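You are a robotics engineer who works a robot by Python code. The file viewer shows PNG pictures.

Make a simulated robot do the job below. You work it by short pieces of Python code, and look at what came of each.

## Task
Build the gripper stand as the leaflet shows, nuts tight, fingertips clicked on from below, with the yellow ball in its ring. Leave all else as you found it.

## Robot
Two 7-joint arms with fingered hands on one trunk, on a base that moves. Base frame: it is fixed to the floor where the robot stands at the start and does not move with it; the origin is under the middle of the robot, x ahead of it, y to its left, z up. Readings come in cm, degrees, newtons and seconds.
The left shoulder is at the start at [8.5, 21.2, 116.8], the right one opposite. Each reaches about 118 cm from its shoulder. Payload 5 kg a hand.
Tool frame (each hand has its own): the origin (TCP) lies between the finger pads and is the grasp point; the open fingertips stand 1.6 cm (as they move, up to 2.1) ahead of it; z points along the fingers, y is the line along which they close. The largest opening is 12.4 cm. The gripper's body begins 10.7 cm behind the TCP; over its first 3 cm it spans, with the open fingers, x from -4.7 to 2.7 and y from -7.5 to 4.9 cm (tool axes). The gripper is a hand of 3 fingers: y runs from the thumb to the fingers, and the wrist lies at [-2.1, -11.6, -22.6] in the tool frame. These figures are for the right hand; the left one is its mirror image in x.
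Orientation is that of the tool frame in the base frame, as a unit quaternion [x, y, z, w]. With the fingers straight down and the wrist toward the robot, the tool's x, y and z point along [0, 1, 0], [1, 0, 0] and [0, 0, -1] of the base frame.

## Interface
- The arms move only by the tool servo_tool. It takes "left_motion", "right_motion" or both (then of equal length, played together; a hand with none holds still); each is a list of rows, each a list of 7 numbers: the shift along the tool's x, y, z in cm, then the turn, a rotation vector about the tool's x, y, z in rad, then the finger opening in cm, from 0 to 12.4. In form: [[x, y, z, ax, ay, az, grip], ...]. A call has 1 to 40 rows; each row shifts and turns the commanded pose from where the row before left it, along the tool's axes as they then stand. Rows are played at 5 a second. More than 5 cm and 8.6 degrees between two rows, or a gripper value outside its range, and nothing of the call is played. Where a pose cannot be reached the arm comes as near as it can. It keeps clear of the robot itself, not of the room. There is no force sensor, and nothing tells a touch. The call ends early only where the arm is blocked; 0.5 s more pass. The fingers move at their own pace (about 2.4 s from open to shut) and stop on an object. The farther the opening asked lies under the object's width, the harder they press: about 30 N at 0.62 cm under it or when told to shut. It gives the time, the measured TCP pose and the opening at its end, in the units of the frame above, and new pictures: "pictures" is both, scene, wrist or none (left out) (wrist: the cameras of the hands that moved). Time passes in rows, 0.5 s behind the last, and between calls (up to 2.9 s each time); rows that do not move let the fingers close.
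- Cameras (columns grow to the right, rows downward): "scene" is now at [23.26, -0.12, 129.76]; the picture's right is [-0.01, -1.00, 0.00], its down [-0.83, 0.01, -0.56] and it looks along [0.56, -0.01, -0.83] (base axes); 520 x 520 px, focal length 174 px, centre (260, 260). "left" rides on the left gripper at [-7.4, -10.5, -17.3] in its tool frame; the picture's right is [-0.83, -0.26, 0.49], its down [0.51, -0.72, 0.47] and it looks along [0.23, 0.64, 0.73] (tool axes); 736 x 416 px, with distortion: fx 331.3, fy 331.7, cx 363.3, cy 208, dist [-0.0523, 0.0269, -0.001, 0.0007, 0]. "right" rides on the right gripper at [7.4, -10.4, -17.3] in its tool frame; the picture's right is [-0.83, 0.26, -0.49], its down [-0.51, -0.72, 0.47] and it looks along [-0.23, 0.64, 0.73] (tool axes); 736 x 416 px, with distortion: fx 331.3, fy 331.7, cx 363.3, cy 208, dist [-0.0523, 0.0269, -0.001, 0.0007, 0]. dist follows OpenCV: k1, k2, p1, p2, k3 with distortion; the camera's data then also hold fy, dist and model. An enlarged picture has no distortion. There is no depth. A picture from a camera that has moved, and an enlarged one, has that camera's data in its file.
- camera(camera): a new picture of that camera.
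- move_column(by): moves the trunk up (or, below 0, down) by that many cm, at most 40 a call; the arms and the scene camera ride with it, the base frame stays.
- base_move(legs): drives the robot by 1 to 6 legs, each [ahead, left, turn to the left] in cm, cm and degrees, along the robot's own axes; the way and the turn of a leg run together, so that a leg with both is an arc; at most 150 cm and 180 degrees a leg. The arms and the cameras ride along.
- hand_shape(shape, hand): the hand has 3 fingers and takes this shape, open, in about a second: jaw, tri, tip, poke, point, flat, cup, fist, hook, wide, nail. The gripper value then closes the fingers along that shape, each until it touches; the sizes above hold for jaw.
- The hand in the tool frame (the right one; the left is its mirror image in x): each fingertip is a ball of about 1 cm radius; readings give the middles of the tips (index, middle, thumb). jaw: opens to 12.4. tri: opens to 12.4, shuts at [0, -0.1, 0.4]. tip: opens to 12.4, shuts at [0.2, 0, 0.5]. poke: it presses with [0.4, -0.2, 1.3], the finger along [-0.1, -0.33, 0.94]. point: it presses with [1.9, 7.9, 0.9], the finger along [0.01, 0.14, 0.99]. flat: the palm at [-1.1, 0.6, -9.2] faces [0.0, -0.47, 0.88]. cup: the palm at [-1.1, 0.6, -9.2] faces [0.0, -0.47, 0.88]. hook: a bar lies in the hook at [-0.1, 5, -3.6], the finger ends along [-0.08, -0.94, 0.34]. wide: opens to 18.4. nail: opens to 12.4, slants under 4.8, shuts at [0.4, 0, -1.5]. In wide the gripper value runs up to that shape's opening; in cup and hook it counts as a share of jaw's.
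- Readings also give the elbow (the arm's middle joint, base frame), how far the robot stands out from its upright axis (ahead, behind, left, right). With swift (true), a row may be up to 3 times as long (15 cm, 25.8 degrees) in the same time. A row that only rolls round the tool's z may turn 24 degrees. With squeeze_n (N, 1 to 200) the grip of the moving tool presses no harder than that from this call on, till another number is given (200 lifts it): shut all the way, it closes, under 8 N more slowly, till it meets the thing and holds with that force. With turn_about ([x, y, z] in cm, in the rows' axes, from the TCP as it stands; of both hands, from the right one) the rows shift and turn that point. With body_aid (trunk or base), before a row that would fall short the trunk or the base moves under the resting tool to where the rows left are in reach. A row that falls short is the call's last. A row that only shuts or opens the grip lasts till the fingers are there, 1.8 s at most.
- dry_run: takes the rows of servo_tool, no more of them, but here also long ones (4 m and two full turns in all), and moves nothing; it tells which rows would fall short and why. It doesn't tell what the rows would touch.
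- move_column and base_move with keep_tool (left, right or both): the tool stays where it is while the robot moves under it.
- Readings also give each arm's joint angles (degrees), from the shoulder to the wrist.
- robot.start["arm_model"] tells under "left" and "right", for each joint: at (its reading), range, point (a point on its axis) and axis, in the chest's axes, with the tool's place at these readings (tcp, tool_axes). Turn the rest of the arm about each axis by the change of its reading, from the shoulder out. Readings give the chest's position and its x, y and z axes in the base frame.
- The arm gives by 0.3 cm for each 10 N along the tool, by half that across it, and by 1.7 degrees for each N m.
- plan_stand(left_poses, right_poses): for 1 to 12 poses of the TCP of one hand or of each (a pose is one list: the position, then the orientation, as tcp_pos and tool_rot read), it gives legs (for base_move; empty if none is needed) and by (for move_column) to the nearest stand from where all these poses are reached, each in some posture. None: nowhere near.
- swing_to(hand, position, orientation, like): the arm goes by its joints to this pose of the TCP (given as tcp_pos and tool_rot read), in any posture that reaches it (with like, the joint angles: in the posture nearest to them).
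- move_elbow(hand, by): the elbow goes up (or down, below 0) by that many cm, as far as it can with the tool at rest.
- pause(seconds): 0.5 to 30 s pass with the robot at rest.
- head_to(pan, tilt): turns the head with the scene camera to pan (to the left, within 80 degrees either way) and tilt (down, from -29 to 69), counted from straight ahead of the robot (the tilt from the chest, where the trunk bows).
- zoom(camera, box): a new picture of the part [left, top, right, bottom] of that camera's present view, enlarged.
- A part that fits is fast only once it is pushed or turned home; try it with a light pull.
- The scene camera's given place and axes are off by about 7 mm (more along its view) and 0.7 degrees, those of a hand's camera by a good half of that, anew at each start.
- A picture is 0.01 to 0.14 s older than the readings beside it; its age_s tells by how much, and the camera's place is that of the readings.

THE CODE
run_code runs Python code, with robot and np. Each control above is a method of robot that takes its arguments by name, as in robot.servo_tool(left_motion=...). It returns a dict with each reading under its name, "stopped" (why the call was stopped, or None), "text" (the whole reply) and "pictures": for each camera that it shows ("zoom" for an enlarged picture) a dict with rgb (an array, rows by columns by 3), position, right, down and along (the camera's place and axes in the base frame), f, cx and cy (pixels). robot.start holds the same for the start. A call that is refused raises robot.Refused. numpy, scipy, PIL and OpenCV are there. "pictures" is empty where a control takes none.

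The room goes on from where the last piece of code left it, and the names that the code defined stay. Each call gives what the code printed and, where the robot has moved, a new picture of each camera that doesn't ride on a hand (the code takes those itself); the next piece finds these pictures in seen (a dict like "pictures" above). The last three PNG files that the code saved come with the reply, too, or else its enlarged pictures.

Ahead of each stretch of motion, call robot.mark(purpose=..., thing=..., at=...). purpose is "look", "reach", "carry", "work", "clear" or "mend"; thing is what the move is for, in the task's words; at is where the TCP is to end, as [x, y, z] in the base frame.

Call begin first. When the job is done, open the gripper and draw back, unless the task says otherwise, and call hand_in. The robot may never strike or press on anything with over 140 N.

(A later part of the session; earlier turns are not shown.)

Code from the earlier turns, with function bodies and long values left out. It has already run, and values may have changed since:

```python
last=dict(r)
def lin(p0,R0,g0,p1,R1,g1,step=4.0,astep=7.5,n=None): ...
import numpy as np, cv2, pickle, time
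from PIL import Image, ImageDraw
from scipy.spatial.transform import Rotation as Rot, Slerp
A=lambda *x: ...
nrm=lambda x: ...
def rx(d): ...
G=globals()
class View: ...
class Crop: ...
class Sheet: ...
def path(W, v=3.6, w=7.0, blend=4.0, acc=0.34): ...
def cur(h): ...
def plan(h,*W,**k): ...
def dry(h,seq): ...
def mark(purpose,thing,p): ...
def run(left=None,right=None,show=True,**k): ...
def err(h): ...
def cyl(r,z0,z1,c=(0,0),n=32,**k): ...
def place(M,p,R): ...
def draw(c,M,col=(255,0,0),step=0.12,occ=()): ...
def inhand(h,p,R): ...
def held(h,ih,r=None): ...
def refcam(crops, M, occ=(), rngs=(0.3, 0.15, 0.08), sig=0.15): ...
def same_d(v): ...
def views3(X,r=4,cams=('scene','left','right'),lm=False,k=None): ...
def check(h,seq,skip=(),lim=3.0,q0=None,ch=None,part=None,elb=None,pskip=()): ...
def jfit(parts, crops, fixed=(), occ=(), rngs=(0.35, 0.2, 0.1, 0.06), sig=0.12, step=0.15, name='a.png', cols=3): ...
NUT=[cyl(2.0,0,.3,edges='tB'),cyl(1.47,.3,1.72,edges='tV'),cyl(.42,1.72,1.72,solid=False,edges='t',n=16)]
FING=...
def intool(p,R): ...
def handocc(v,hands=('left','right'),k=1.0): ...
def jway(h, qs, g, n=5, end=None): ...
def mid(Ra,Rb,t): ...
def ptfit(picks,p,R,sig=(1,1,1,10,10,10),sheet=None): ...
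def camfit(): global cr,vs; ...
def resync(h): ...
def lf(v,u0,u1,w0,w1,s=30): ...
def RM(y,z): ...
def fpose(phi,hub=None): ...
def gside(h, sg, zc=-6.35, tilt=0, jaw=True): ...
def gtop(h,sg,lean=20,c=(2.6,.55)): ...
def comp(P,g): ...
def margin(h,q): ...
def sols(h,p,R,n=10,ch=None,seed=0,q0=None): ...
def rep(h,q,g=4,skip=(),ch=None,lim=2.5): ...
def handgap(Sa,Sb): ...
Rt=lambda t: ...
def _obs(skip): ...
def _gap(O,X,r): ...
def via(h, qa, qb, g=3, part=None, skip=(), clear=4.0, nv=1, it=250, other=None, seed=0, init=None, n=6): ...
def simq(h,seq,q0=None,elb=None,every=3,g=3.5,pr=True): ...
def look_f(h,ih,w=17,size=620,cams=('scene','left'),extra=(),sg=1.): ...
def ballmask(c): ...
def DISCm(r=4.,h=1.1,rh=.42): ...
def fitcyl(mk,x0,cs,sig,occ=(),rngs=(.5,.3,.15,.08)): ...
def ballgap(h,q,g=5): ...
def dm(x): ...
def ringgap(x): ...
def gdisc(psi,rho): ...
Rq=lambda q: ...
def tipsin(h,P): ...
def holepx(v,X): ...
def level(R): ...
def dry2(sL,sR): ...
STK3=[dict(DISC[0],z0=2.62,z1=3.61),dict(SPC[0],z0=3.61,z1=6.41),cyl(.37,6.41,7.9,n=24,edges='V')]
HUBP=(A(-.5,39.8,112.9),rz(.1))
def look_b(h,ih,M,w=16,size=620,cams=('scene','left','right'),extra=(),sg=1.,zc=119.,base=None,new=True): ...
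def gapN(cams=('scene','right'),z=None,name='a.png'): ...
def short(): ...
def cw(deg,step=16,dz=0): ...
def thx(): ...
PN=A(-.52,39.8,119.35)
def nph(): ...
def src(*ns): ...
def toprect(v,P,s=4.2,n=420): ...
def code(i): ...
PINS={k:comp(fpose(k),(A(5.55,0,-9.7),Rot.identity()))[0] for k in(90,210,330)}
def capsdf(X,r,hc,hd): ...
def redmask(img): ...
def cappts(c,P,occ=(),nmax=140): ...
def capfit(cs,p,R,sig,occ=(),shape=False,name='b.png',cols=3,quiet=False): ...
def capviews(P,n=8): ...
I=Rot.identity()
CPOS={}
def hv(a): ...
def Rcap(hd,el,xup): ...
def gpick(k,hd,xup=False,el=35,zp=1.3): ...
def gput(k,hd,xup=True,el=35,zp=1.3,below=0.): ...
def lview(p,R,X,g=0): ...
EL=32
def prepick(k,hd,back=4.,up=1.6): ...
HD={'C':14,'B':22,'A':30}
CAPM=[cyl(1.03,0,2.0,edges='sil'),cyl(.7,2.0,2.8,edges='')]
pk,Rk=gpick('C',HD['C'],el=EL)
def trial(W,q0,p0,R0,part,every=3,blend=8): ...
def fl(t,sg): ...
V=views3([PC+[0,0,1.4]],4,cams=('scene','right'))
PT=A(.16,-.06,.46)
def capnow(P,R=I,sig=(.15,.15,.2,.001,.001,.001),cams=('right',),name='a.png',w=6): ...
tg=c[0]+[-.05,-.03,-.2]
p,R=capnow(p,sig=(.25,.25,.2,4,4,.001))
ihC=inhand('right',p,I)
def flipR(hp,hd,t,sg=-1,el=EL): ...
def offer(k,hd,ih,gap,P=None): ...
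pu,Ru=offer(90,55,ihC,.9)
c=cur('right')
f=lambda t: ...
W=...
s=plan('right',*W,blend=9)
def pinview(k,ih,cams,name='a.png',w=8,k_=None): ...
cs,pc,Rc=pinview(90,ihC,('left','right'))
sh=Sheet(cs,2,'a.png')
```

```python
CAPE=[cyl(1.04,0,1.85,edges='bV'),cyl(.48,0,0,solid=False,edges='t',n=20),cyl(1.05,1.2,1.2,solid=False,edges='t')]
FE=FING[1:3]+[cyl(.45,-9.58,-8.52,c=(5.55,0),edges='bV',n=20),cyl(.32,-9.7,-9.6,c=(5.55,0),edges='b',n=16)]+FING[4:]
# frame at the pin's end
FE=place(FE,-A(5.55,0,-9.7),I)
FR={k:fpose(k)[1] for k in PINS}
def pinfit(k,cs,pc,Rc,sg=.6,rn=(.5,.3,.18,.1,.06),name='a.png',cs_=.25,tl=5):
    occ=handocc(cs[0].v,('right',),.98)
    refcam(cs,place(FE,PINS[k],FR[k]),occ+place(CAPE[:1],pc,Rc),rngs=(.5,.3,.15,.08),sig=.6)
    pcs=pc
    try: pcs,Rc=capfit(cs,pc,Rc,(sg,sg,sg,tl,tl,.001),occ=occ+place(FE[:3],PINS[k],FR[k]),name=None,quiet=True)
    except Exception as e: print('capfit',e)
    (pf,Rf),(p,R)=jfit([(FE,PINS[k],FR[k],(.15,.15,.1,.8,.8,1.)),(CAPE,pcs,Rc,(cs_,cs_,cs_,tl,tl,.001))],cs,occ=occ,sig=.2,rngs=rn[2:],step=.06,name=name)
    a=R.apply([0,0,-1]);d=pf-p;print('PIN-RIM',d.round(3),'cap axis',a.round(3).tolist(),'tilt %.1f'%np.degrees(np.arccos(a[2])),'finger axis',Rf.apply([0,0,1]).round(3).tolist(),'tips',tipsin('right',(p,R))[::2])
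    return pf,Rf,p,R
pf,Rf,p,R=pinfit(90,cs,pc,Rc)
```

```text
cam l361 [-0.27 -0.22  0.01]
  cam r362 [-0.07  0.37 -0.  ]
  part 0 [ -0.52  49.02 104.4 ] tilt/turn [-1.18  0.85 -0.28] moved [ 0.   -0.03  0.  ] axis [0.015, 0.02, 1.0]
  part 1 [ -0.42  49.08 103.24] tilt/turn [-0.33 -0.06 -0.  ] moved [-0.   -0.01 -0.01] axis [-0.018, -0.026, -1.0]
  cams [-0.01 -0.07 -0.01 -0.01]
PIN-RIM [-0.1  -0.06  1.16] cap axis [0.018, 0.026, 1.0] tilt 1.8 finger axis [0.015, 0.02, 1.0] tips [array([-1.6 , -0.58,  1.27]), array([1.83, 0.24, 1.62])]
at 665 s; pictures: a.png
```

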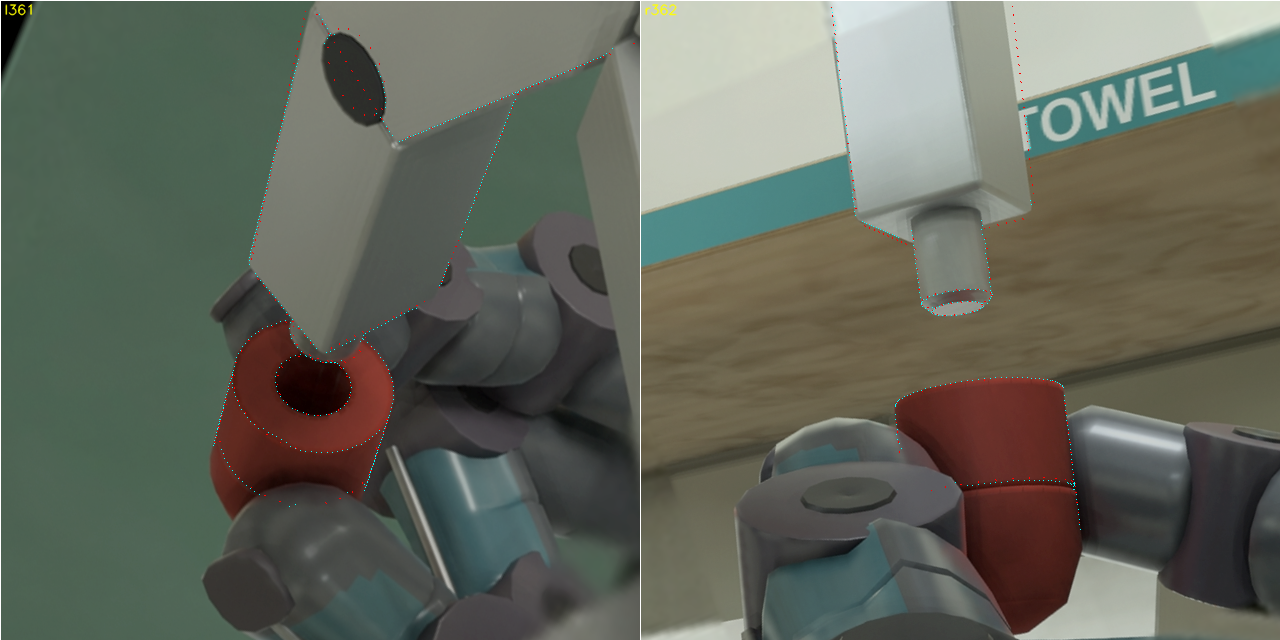

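```python
ihC=inhand('right',p,R)
def nudge(d,n=3,h='right',show=False):
    c=cur(h);run(**{h:lin(c[0],c[1],c[2],c[0]+A(d),c[1],c[2],n=n)},show=show);print('  err',*err(h),'w',last[h+'_width'],last[h+'_fingertips'][::2],last['stopped'] or '')
def again(k,cams,**kw):
    global ihC,pf,Rf,pC,RC
    cs,pc,Rc=pinview(k,ihC,cams);pf,Rf,pC,RC=pinfit(k,cs,pc,Rc,sg=.3,tl=3,**kw);ihC=inhand('right',pC,RC)
mark('carry','red fingertip cap',cur('right')[0]+[0,0,2.3])
nudge((-.08,-.04,.9));again(90,('left','right'))
```

```text
err [ 0.26 -0.17 -0.27] [ 0.17 -0.19 -0.2 ] w 2.07 [[0.32, 1.69, 0.39], [0.13, -1.76, 0.28]] 
  cam l363 [-0.27 -0.25  0.  ]
  cam r364 [-0.36  0.02 -0.  ]
  part 0 [ -0.53  49.03 104.43] tilt/turn [-1.19  0.75 -0.15] moved [-0.01 -0.02  0.03] axis [0.013, 0.021, 1.0]
  part 1 [ -0.46  49.07 104.13] tilt/turn [-0.19  0.09  0.  ] moved [-0.    0.01 -0.02] axis [-0.01, -0.019, -1.0]
  cams [-0.03 -0.06 -0.01  0.03]
PIN-RIM [-0.07 -0.04  0.29] cap axis [0.01, 0.019, 1.0] tilt 1.2 finger axis [0.013, 0.021, 1.0] tips [array([-1.47, -0.59,  1.08]), array([1.87, 0.23, 1.41])]
at 666 s; pictures: scene, a.png
```

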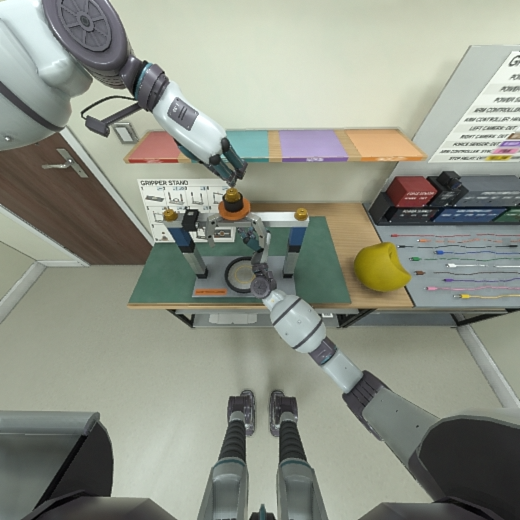

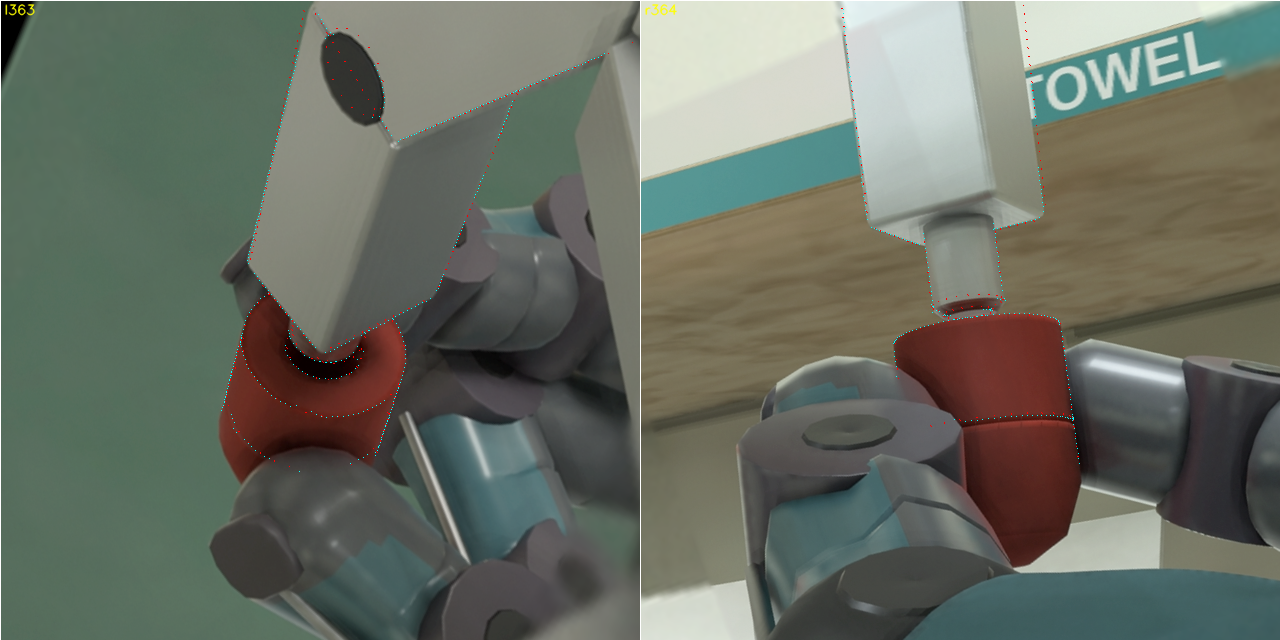

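```python
c=cur('right');p1=c[0]+[-.09,-.04,.2]
mark('work','red fingertip cap',p1+[0,0,1.3])
run(right=[(p1,c[1],0),(p1+[0,0,.3],c[1],0),(p1+[0,0,.65],c[1],0)],show=False);print(err('right'),last['right_fingertips'])
ihp=ihC
again(90,('left','right'))
def topz(name=None):
    v=View('scene');same_d(v);v.look([PN],6)
    (ph,Rh),=jfit([(STK3[:2],*HUBP,(.001,.4,.4,.5,.5,.01))],[Crop(v,PN+[0,0,-2],13,(560,560),gamma=.8)],occ=handocc(v,('left',),1.15)+place(NUT,PN,I),sig=.001,rngs=(.6,.35,.2,.1,.06),step=.1,name=name or 'b.png');return v
vs0=topz()
```

```text
(array([ 0.22, -0.1 , -0.49]), array([ 0.01, -0.14, -0.11])) [[0.24, 1.74, 0.38], [-1.26, -0.21, -7.21], [0.02, -1.68, 0.31]]
  cam l365 [-0.2   0.01  0.  ]
  cam r366 [-0.15  0.57 -0.  ]
  part 0 [ -0.54  49.   104.4 ] tilt/turn [-1.37  0.23  0.24] moved [-0.03 -0.05 -0.  ] axis [0.004, 0.024, 1.0]
  part 1 [ -0.55  49.07 104.72] tilt/turn [ 0.26  0.01 -0.  ] moved [-0.02 -0.   -0.01] axis [-0.014, -0.001, -1.0]
  cams [-0.1  -0.23 -0.05  0.02]
PIN-RIM [ 0.01 -0.08 -0.32] cap axis [0.014, 0.001, 1.0] tilt 0.8 finger axis [0.004, 0.024, 1.0] tips [array([-1.53, -0.54,  1.14]), array([1.77, 0.32, 1.42])]
  part 0 [ -0.5   39.8  112.95] tilt/turn [-0.02 -0.15  0.  ] moved [-0.   -0.    0.05] axis [-0.003, 0.0, 1.0]
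  cams [-0.  0.]
at 667 s; pictures: scene, a.png, b.png
```

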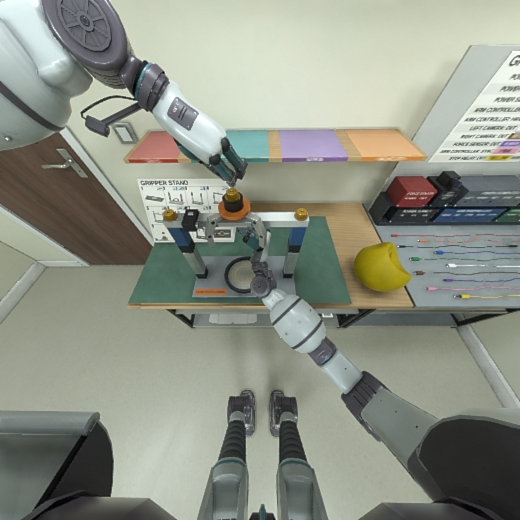

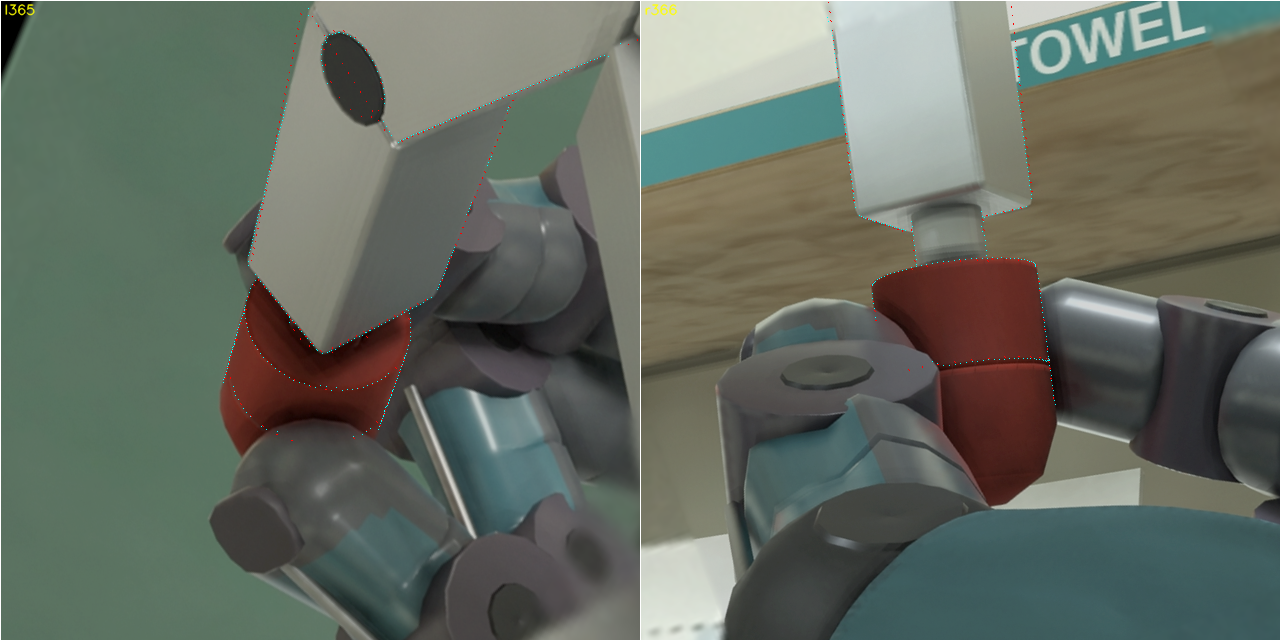

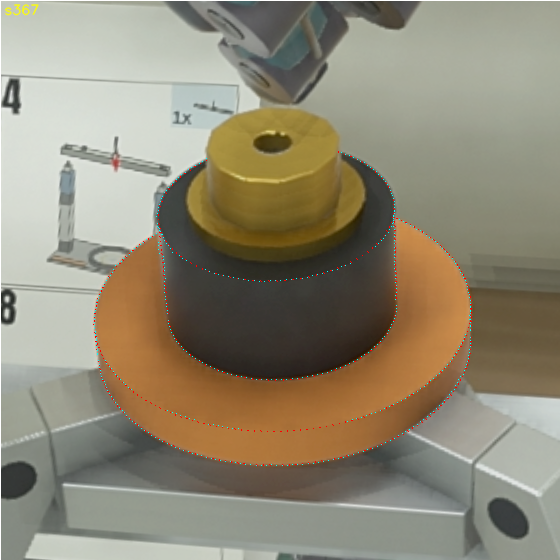

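```python
nudge((0,-.03,1.0),4);again(90,('left','right'));vs1=topz()
```

```text
err [ 0.18 -0.11 -0.44] [ 0.11 -0.14 -0.06] w 2.04 [[0.24, 1.74, 0.38], [-0.22, -1.68, 0.3]] 
  cam l368 [-0.66 -0.32  0.01]
  cam r369 [ 0.13  0.04 -0.  ]
  part 0 [ -0.53  49.05 104.39] tilt/turn [-0.16  0.46  0.21] moved [-0.02 -0.   -0.01] axis [0.008, 0.003, 1.0]
  part 1 [ -0.5   49.09 105.73] tilt/turn [ 0.25 -0.52  0.  ] moved [ 0.   -0.01  0.1 ] axis [-0.01, 0.052, -0.999]
  cams [-0.01 -0.05  0.02 -0.01]
PIN-RIM [-0.03 -0.05 -1.34] cap axis [0.01, -0.052, 0.999] tilt 3.0 finger axis [0.008, 0.003, 1.0] tips [array([-1.38, -0.5 ,  1.15]), array([1.91, 0.48, 1.5 ])]
  part 0 [ -0.5   39.42 113.  ] tilt/turn [ 0.57 -0.19  0.  ] moved [-0.   -0.38  0.1 ] axis [-0.003, -0.01, 1.0]
  cams [-0.  0.]
at 668 s; pictures: scene, a.png, b.png
```

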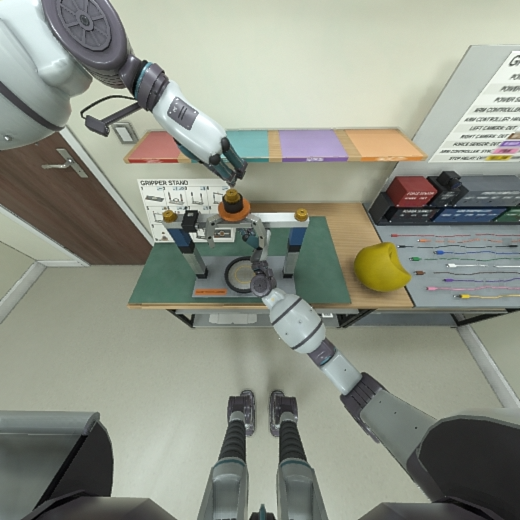

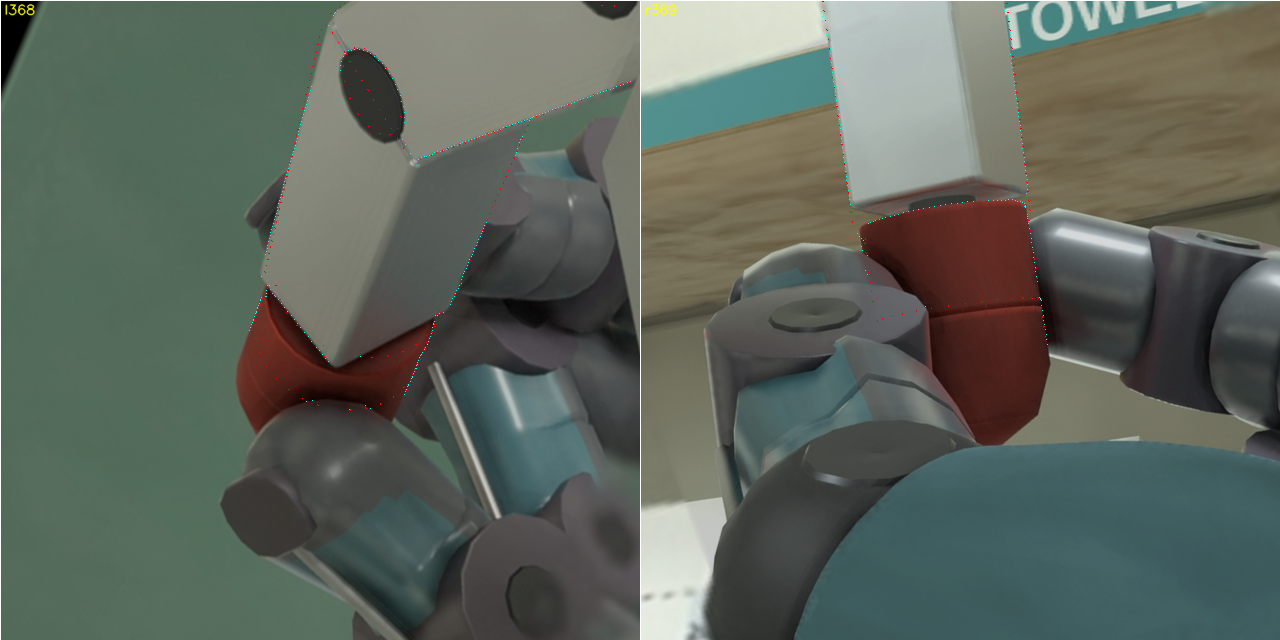

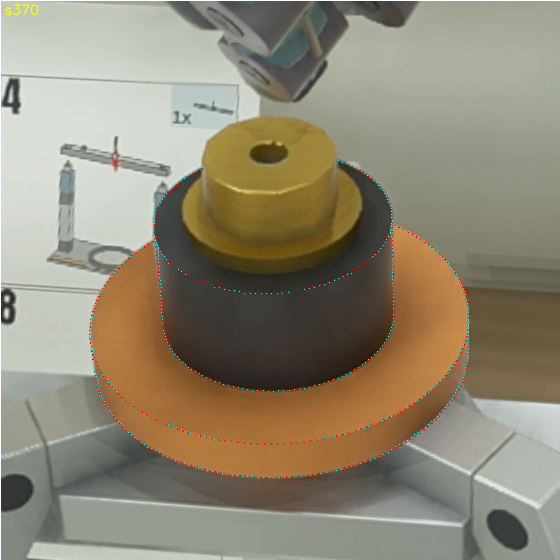

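```python
def seat(k,name='a.png',prev=None):
    v=View('right');same_d(v);X=PINS[k]+[0,0,1.1];v.look([X],2.5,6);c=Crop(v,X,5,(700,700),gamma=.8)
    G['sh']=Sheet(([prev] if prev is not None else [])+[c],2,name);return c
cprev=Crop(V[1],PINS[90]+[0,0,1.1],5,(700,700),gamma=.8)
nudge((0,0,.4),2);cprev=seat(90,prev=cprev);vs2=topz()
```

```text
err [ 0.07 -0.13 -0.64] [ 0.01 -0.3  -0.13] w 2.06 [[0.24, 1.74, 0.38], [-0.22, -1.68, 0.3]] 
  part 0 [ -0.5   39.37 112.99] tilt/turn [ 0.8  -0.18  0.  ] moved [-0.   -0.43  0.09] axis [-0.003, -0.014, 1.0]
  cams [-0.  0.]
at 669 s; pictures: scene, a.png, b.png
```

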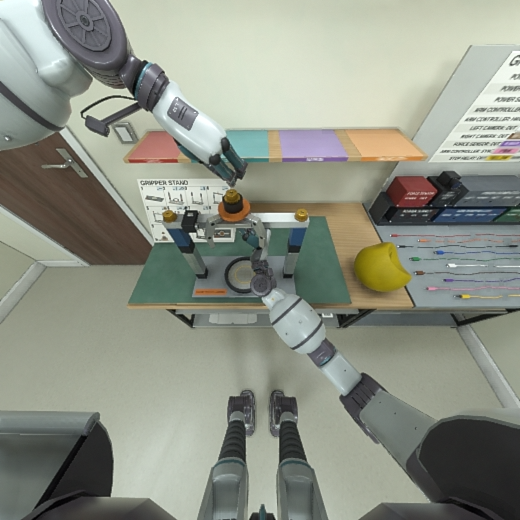

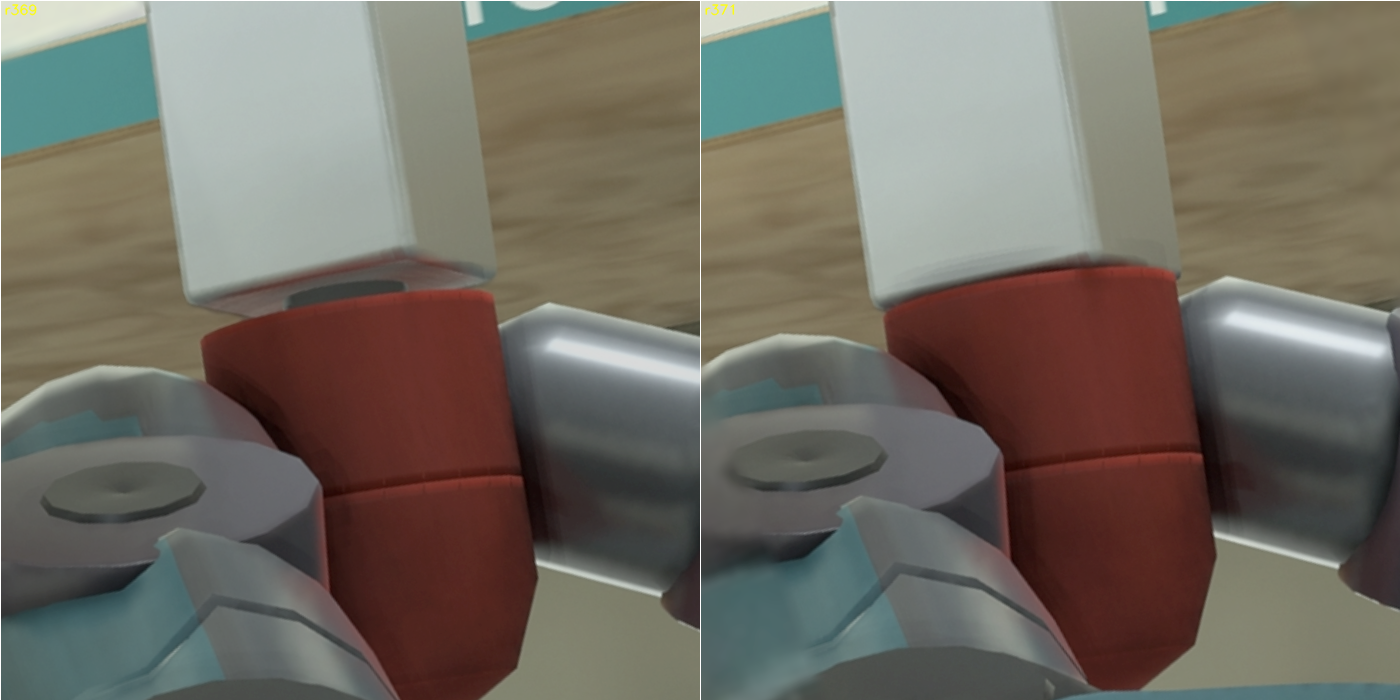

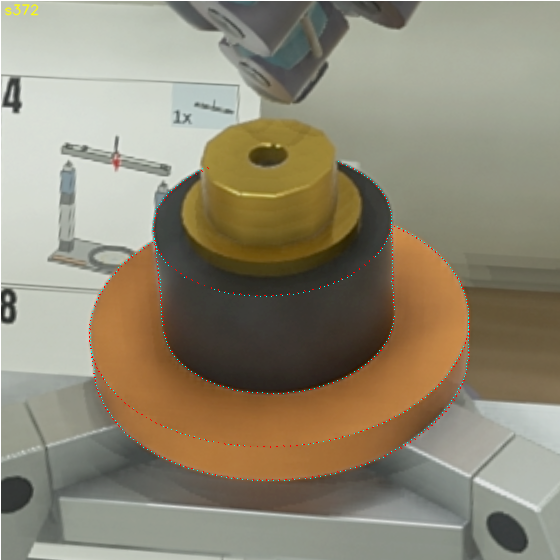

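```python
nudge((0,0,.25),1);cprev=seat(90,prev=cprev,name='c.png');vs2=topz()
nudge((0,0,-.95),3);cprev=seat(90,prev=cprev);vs2=topz()
```

```text
err [ 0.23 -0.1  -0.59] [ 0.11 -0.2  -0.12] w 2.05 [[0.32, 1.68, 0.42], [0.04, -1.66, 0.31]] 
  part 0 [ -0.5   39.28 113.  ] tilt/turn [ 0.9  -0.23  0.  ] moved [-0.   -0.52  0.1 ] axis [-0.004, -0.016, 1.0]
  cams [-0.  0.]
  err [ 0.15  0.2  -0.23] [ 0.07 -0.09 -0.28] w 2.06 [[0.32, 1.68, 0.42], [0.21, -1.66, 0.26]] 
  part 0 [ -0.5   39.82 112.96] tilt/turn [-0.07 -0.12  0.  ] moved [-0.    0.02  0.06] axis [-0.002, 0.001, 1.0]
  cams [-0.  0.]
at 671 s; pictures: scene, c.png, a.png, b.png
```

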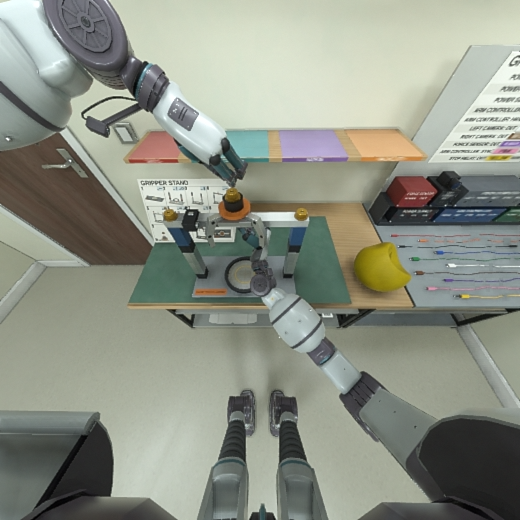

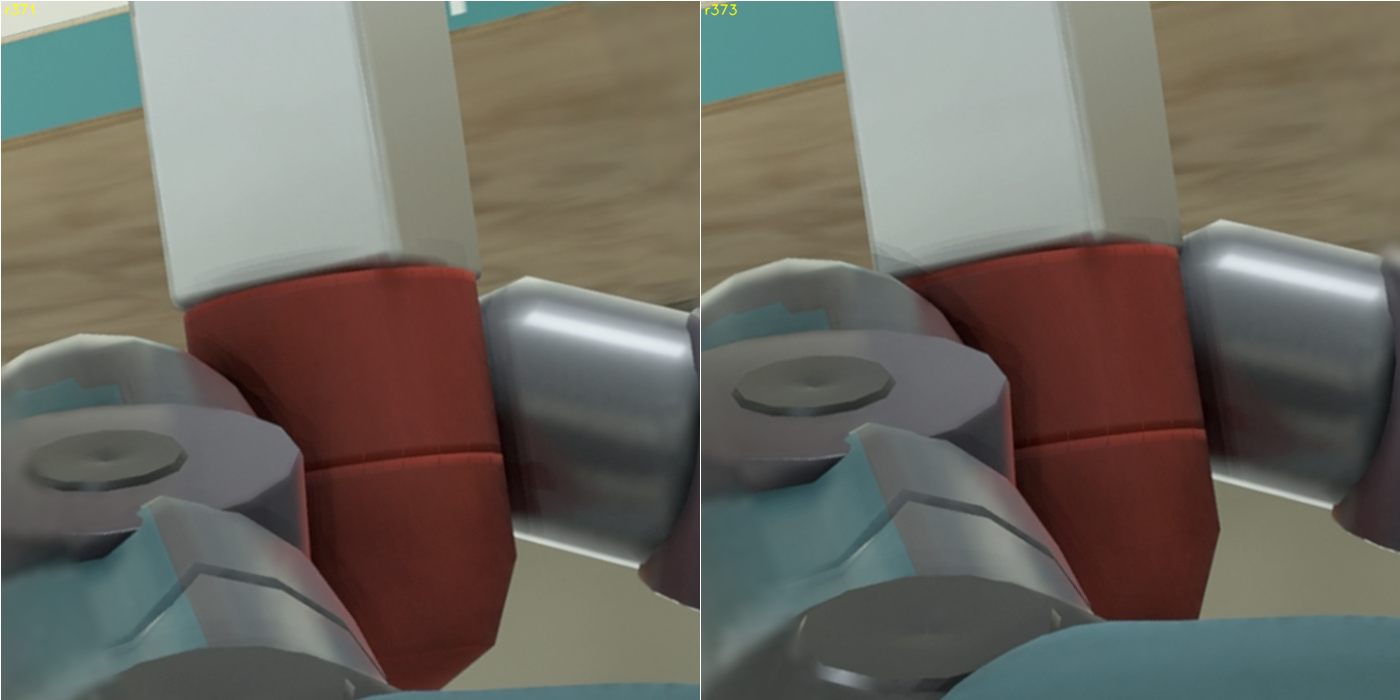

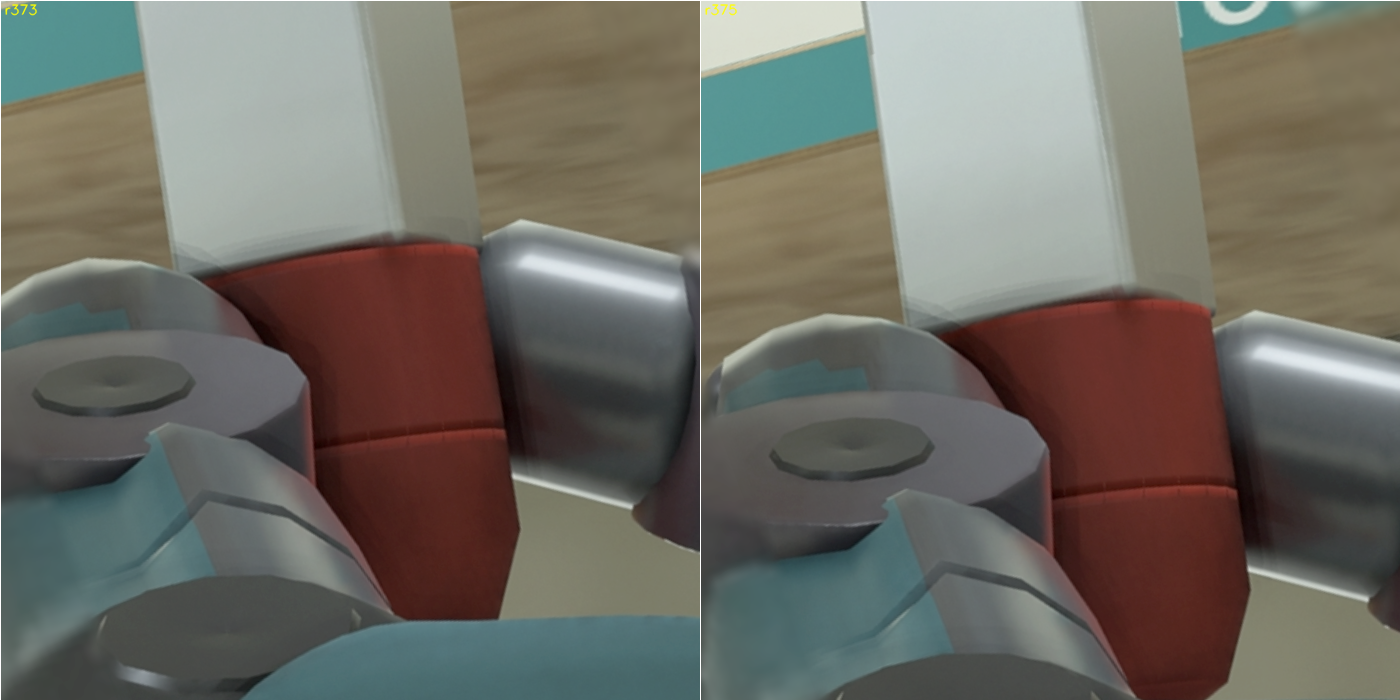

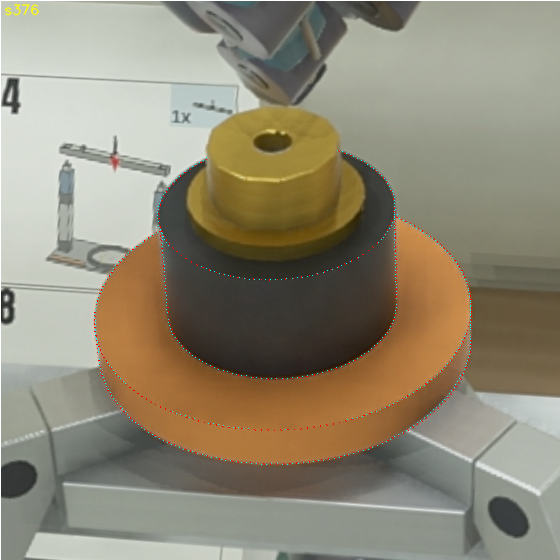

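```python
nudge((0,0,-.25),1);cprev=seat(90,prev=cprev);vs2=topz()
```

```text
err [ 0.27  0.13 -0.03] [ 0.22 -0.09 -0.31] w 2.05 [[0.32, 1.68, 0.42], [0.27, -1.73, 0.33]] 
  part 0 [ -0.5   39.84 112.95] tilt/turn [-0.06 -0.06  0.  ] moved [-0.    0.04  0.05] axis [-0.001, 0.001, 1.0]
  cams [-0.  0.]
at 671 s; pictures: scene, a.png, b.png
```

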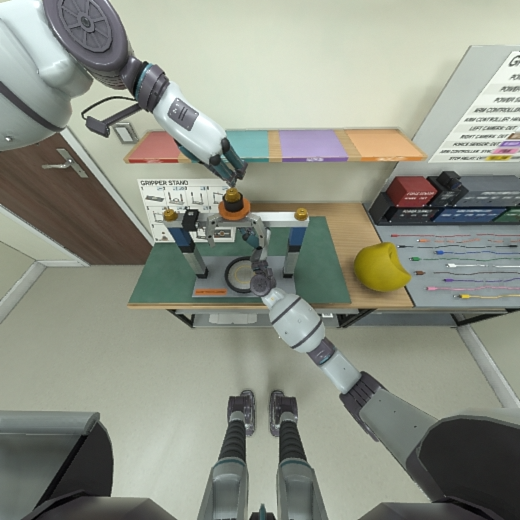

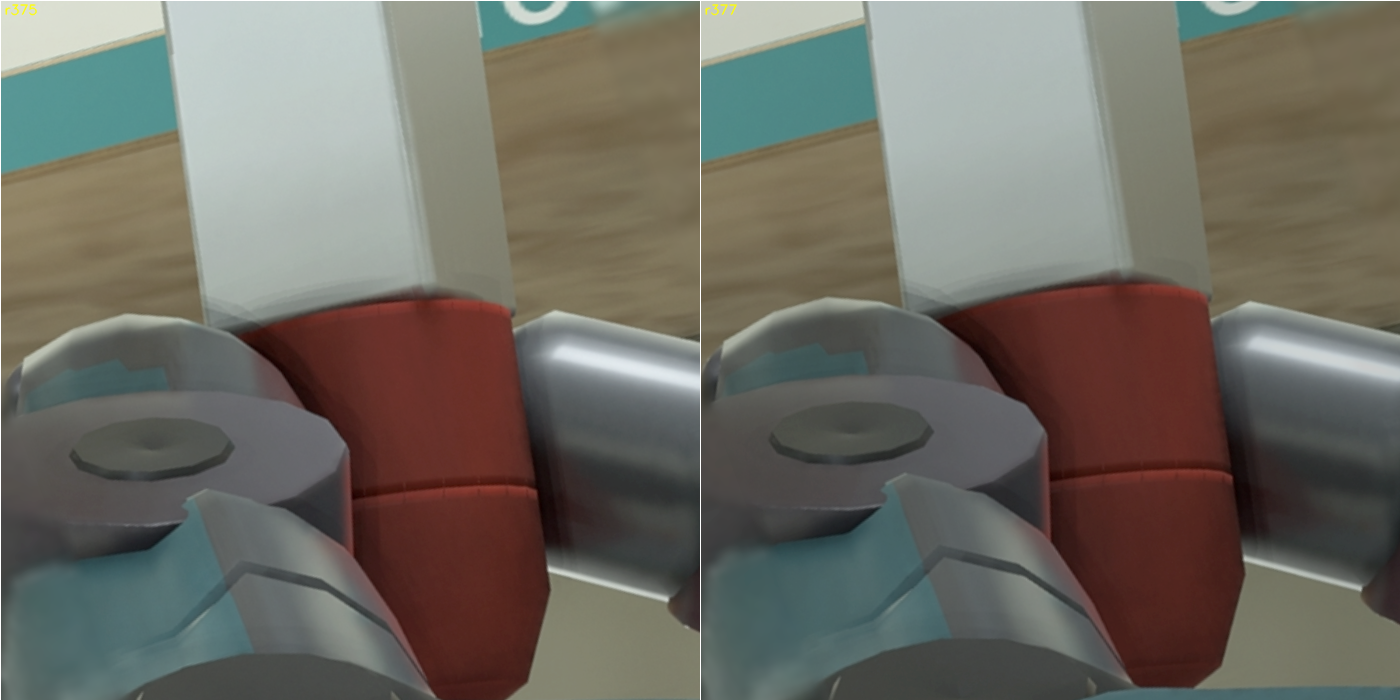

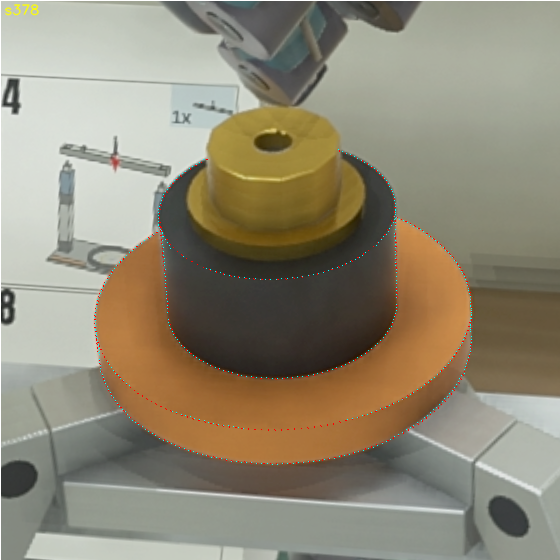

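```python
OBST['cap90']=place(CAPM,PINS[90]+[0,0,1.18],rx(180))
ZB=77.25
def gpick(k,hd,xup=False,el=EL,zp=1.28):
    R=Rcap(hd,-el,xup);return A(*CPOS[k][:2],ZB+zp)-R.apply(PT),R
HD['B']=16
pp,Rp=prepick('B',HD['B'],3.5,1.4);c=cur('right');f=lambda t:flipR(HD['B'],55,t);g=3.
s0=[(c[0]+[0,0,.3],c[1],3.2),(c[0]+[0,0,.3],c[1],3.2)]
W=[(c[0]-hv(55)*2.+[0,-.5,-2.6],c[1],3.2,.6),(A(3,34,99.3),f(1),g),(A(20,29,100),f(1),g),(A(30,39,99.5),f(.84),g),(A(30,55,95),f(.45),g),(A(23,67,88),f(.12),g),(pp+[.3,-.8,2],Rp,g),(pp,Rp,g,.6)]
s=s0+path([s0[-1]]+W,blend=9);simq('right',s,every=3,g=3);check('right',s,lim=5);r=dry('right',s)
```

```text
0 [ -1.  49. 104.] J [24, 11, -39, 103, -110, -30, -135] m 34 elb [36. -5. 86.] | cap90 0.2(tip), f90 0.5(tip), f330 4.4(camera), plate 4.9(wrist)
3 [  1.  47. 102.] J [22, 14, -40, 103, -113, -32, -131] m 36 elb [38. -6. 86.] | cap90 0.7(tip), f90 1.7(tip), plate 3.5(wrist), postR 4.5(palm), blueR 4.6(palm), table 4.7(wrist)
6 [  3.  38. 100.] J [13, 19, -43, 111, -116, -37, -130] m 33 elb [ 42. -13.  87.] | postR 3.6(palm), blueR 4.5(palm)
9 [ 11.  32. 100.] J [6, 31, -42, 118, -117, -43, -126] m 25 elb [ 51. -18.  91.] | postR 3.8(mid), blueR 4.1(finger), f330 5.0(tip)
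12 [ 21.  31. 100.] J [2, 43, -37, 121, -110, -47, -117] m 22 elb [ 59. -20.  96.] | blueR 3.9(tip), postR 4.5(tip)
15 [28. 38. 99.] J [4, 44, -31, 121, -91, -43, -109] m 22 elb [ 60. -18.  97.] | 
18 [30. 43. 98.] J [8, 43, -30, 122, -65, -40, -113] m 21 elb [ 60. -16.  96.] | 
21 [30. 48. 97.] J [17, 45, -34, 123, -39, -44, -113] m 21 elb [ 60. -10.  97.] | 
24 [30. 52. 96.] J [27, 47, -38, 121, -16, -46, -108] m 22 elb [62. -4. 99.] | 
27 [29. 57. 94.] J [37, 47, -42, 116, 7, -44, -103] m 27 elb [ 62.   1. 101.] | postR 4.2(palm), blueR 5.0(palm)
30 [26. 61. 91.] J [46, 46, -46, 108, 30, -39, -101] m 35 elb [ 61.   6. 103.] | 
33 [24. 65. 89.] J [55, 44, -52, 97, 57, -33, -105] m 47 elb [ 60.  11. 105.] | 
36 [20. 70. 85.] J [59, 37, -53, 79, 92, -32, -124] m 48 elb [ 55.  16. 104.] | ball 2.8(fore)
39 [18. 73. 80.] J [57, 26, -43, 64, 100, -40, -136] m 36 elb [ 48.  18. 101.] | capB 2.2(tip), table 2.4(thumb), ball 3.2(fore)
right 40 rows ikerr 0.0 end J [  57.   26.  -43.   64.  100.  -40. -136.] elb [ 48.  18. 101.] | gaps: cap90 0.2(tip@2), f90 0.6(tip@0), capB 2.2(tip@39), table 2.4(thumb@39), ball 2.6(fore@37), postR 3.2(palm@5), plate 3.4(wrist@4), f330 3.6(tip@8), blueR 3.9(tip@12)
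right 40 rows: every row is in reach
right fingertips at the last pose, as now bent (base frame): [[55.7, 50.1, 79.6], [55.7, 44.1, 85.0], [58.9, 48.9, 79.7]]
at 671 s; pictures: scene
```

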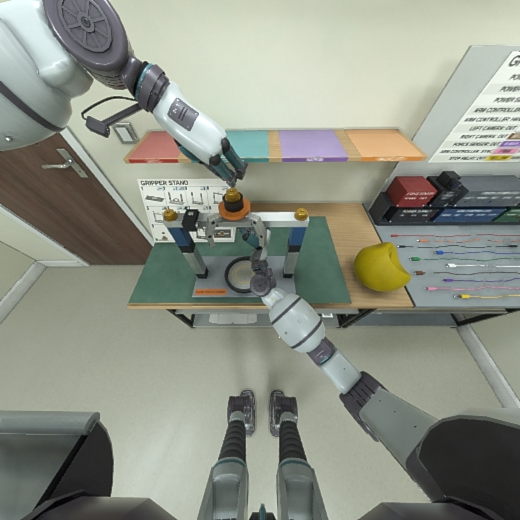

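```python
s0=[(c[0]+[0,0,.3],c[1],3.7),(c[0]+[0,0,.3],c[1],3.7)]
W[0]=(c[0]-hv(55)*1.6+[0,-.8,-2.8],c[1],3.7,.6)
s=s0+path([s0[-1]]+W,blend=9);check('right',s,lim=4)
mark('reach','red fingertip cap',pp)
run(right=s);print(rep('right',A(last['right_joint angles']),3,lim=5))
vl=View('left');same_d(vl);vl.look([PINS[90]],3,6);c1=Crop(vl,PINS[90],8,(600,600),gamma=.8)
p,R=capnow(A(*CPOS['B'][:2],ZB),name='b.png');Sheet([c1]+sh.c,2,'a.png')
```

```text
right 40 rows ikerr 0.0 end J [  57.   26.  -43.   64.  100.  -40. -136.] elb [ 48.  18. 101.] | gaps: cap90 0.4(tip@2), f90 0.8(tip@0), capB 2.2(tip@39), table 2.4(thumb@39), ball 2.6(fore@37), plate 3.3(wrist@4), postR 3.3(palm@5), f330 3.6(tip@8), blueR 3.9(tip@12)
stopped: None | t 679.6 base [-3.9, -17.94, 54.6] trunk [-51.1, 5.2]
  right [18.26 73.43 80.26] y [-0.961, -0.275, -0.008] z [-0.229, 0.817, -0.529] w 2.9 tip elb [45. 17. 98.] J [54, 22, -33, 64, 91, -46, -135]
   err right (array([ 0.17, -0.02, -0.05]), array([ 0.2 , -0.45, -0.06]))
J [54, 22, -33, 64, 91, -46, -135] m 36 elb [45. 17. 98.] | capB 2.0(tip), table 2.3(finger), ball 3.4(fore)
  cap base [17.18 77.21 77.26] axis [0.0, 0.0, 1.0] moved [0.08 0.09 0.01] sd [0.09 0.09 0.03 0.   0.   0.  ] ['r380 102/128']
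  tips in cap [array([-1.35, -4.17,  2.63]), array([ 3.6 , -2.74,  2.8 ])]
at 680 s; pictures: scene, b.png, a.png
```

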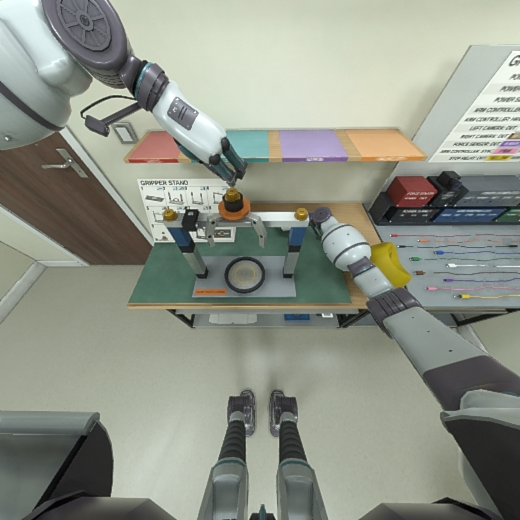

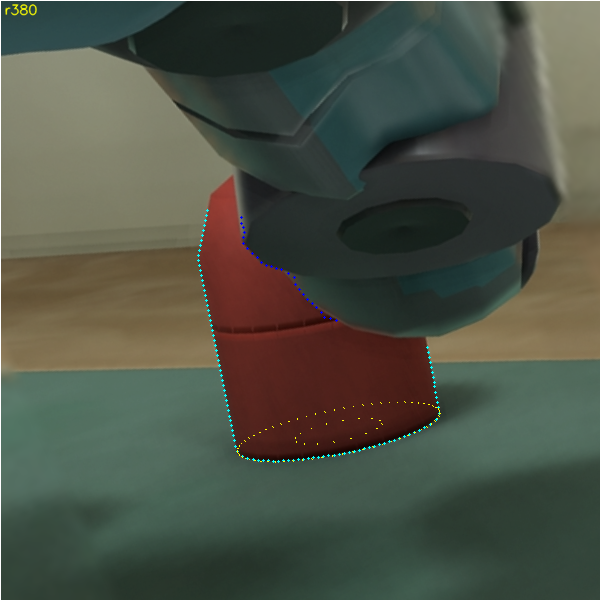

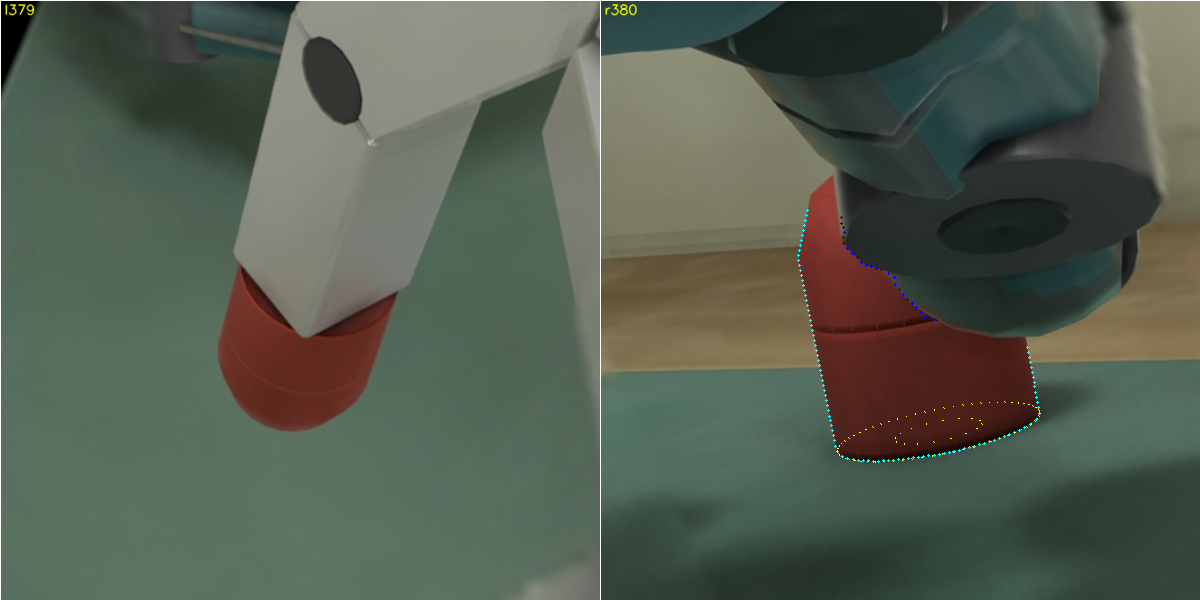

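```python
def around(p,hd):
    t=np.array(tipsin('right',(p,I))[::2]).mean(0);c=cur('right');tg=c[0]-t+[0,0,1.24]
    mark('reach','red fingertip cap',tg)
    run(right=plan('right',(tg-hv(hd)*1.0+[0,0,.15],c[1],3.,.6),(tg,c[1],3.,.3),blend=1),show=False);print(err('right'))
    return capnow(p)
p,R=around(p,HD['B'])
```

```text
(array([ 0.37, -0.01, -0.13]), array([ 0.2 , -0.45, -0.06]))
  cap base [17.26 77.24 77.13] axis [-0.0, -0.0, 1.0] moved [ 0.08  0.03 -0.13] sd [0.09 0.08 0.03 0.   0.   0.  ] ['r381 102/105']
  tips in cap [array([-2.35, -0.73,  1.21]), array([2.6 , 0.7 , 1.37])]
at 681 s; pictures: scene, a.png
```

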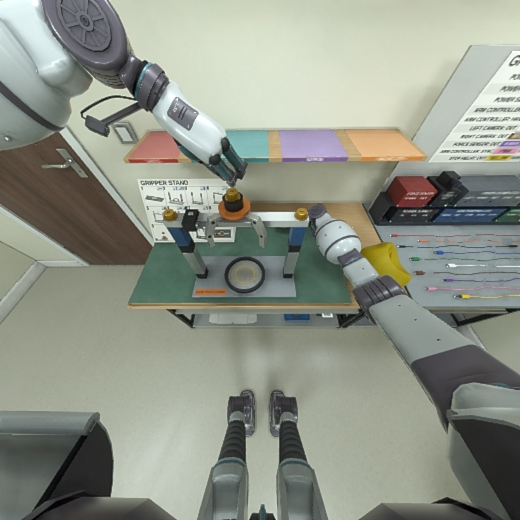

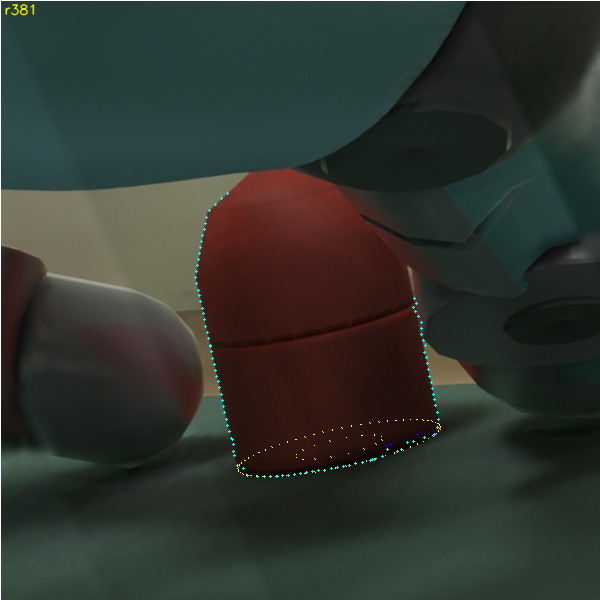

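```python
def shut(p,d=(0,0,0)):
    c=cur('right');tg=c[0]+A(d);run(right=[(tg,c[1],2.4),(tg,c[1],0.),(tg,c[1],0.)],squeeze_n=19,show=False);print(err('right'),last['right_width'],last['right_fingertips'])
    return capnow(p,sig=(.2,.2,.15,3,3,.001))
p,R=shut(p,(-.08,0,0))
ihC=inhand('right',p,I);OBST.pop('capB',None)
pu,Ru=offer(210,55,ihC,.7);c=cur('right');f=lambda t:flipR(HD['B'],55,t)
W=[(c[0]+[.3,-.5,4],c[1],0),(A(23,67,89),f(.14),0),(A(30,55,95),f(.47),0),(A(30,39,99.5),f(.86),0),(A(20,28.5,100),Ru,0),(A(0,29,100),Ru,0),(pu+[1,-1,-.9],Ru,0),(pu,Ru,0,.5)]
s=plan('right',*W,blend=9);simq('right',s,every=5,g=2);check('right',s,part=(CAPM,ihC),lim=5);r=dry('right',s)
```

```text
(array([ 0.46, -0.02, -0.11]), array([ 0.2 , -0.45, -0.06])) 2.22 [[0.26, 1.66, 0.37], [-1.29, -0.43, -6.69], [0.03, -1.75, 0.17]]
  cap base [17.3  77.32 77.25] axis [-0.065, -0.039, 0.997] moved [-0.05  0.03  0.12] sd [0.14 0.12 0.04 1.33 1.53 0.  ] ['r382 57/99']
  tips in cap [array([-1.53, -0.68,  1.17]), array([1.78, 0.22, 1.25])]
0 [17. 77. 80.] J [58, 18, -32, 55, 92, -48, -140] m 31 elb [41. 20. 99.] | table 1.9(thumb)
5 [23. 67. 89.] J [51, 37, -41, 93, 62, -39, -114] m 51 elb [ 56.  11. 101.] | ball 4.7(fore)
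10 [27. 60. 93.] J [42, 46, -43, 112, 19, -42, -103] m 32 elb [ 61.   4. 102.] | postR 4.5(palm)
15 [30. 53. 96.] J [32, 50, -45, 120, -21, -47, -103] m 23 elb [ 63.  -2. 101.] | 
20 [30. 45. 98.] J [23, 53, -48, 121, -60, -52, -104] m 22 elb [ 65.  -8. 102.] | 
25 [ 26.  35. 100.] J [18, 55, -54, 121, -92, -60, -113] m 23 elb [ 66. -10. 103.] | 
30 [ 11.  29. 100.] J [17, 41, -59, 120, -106, -58, -134] m 23 elb [ 57. -12.  94.] | 
35 [ -6.  33. 101.] J [18, 17, -57, 111, -109, -47, -144] m 28 elb [ 40. -10.  86.] | f210 3.2(tip)
37 [ -8.  35. 102.] J [18, 13, -54, 109, -110, -43, -144] m 27 elb [ 36. -10.  85.] | f210 1.4(tip)
right 38 rows ikerr 0.0 end J [  18.   13.  -54.  109. -110.  -43. -144.] elb [ 36. -10.  85.] | gaps: f210* 0.9(PART@37), table* 0.9(PART@0), f210 1.4(tip@37), table 1.9(thumb@0), ball 3.9(fore@3), postR 4.2(palm@11), blueR 4.6(tip@26), f330 4.7(tip@31), blueR* 5.0(PART@25)
right 38 rows: every row is in reach
right fingertips at the last pose, as now bent (base frame): [[15.1, 34.0, 102.3], [14.9, 28.4, 97.2], [11.8, 32.8, 101.9]]
at 682 s; pictures: scene, a.png
```

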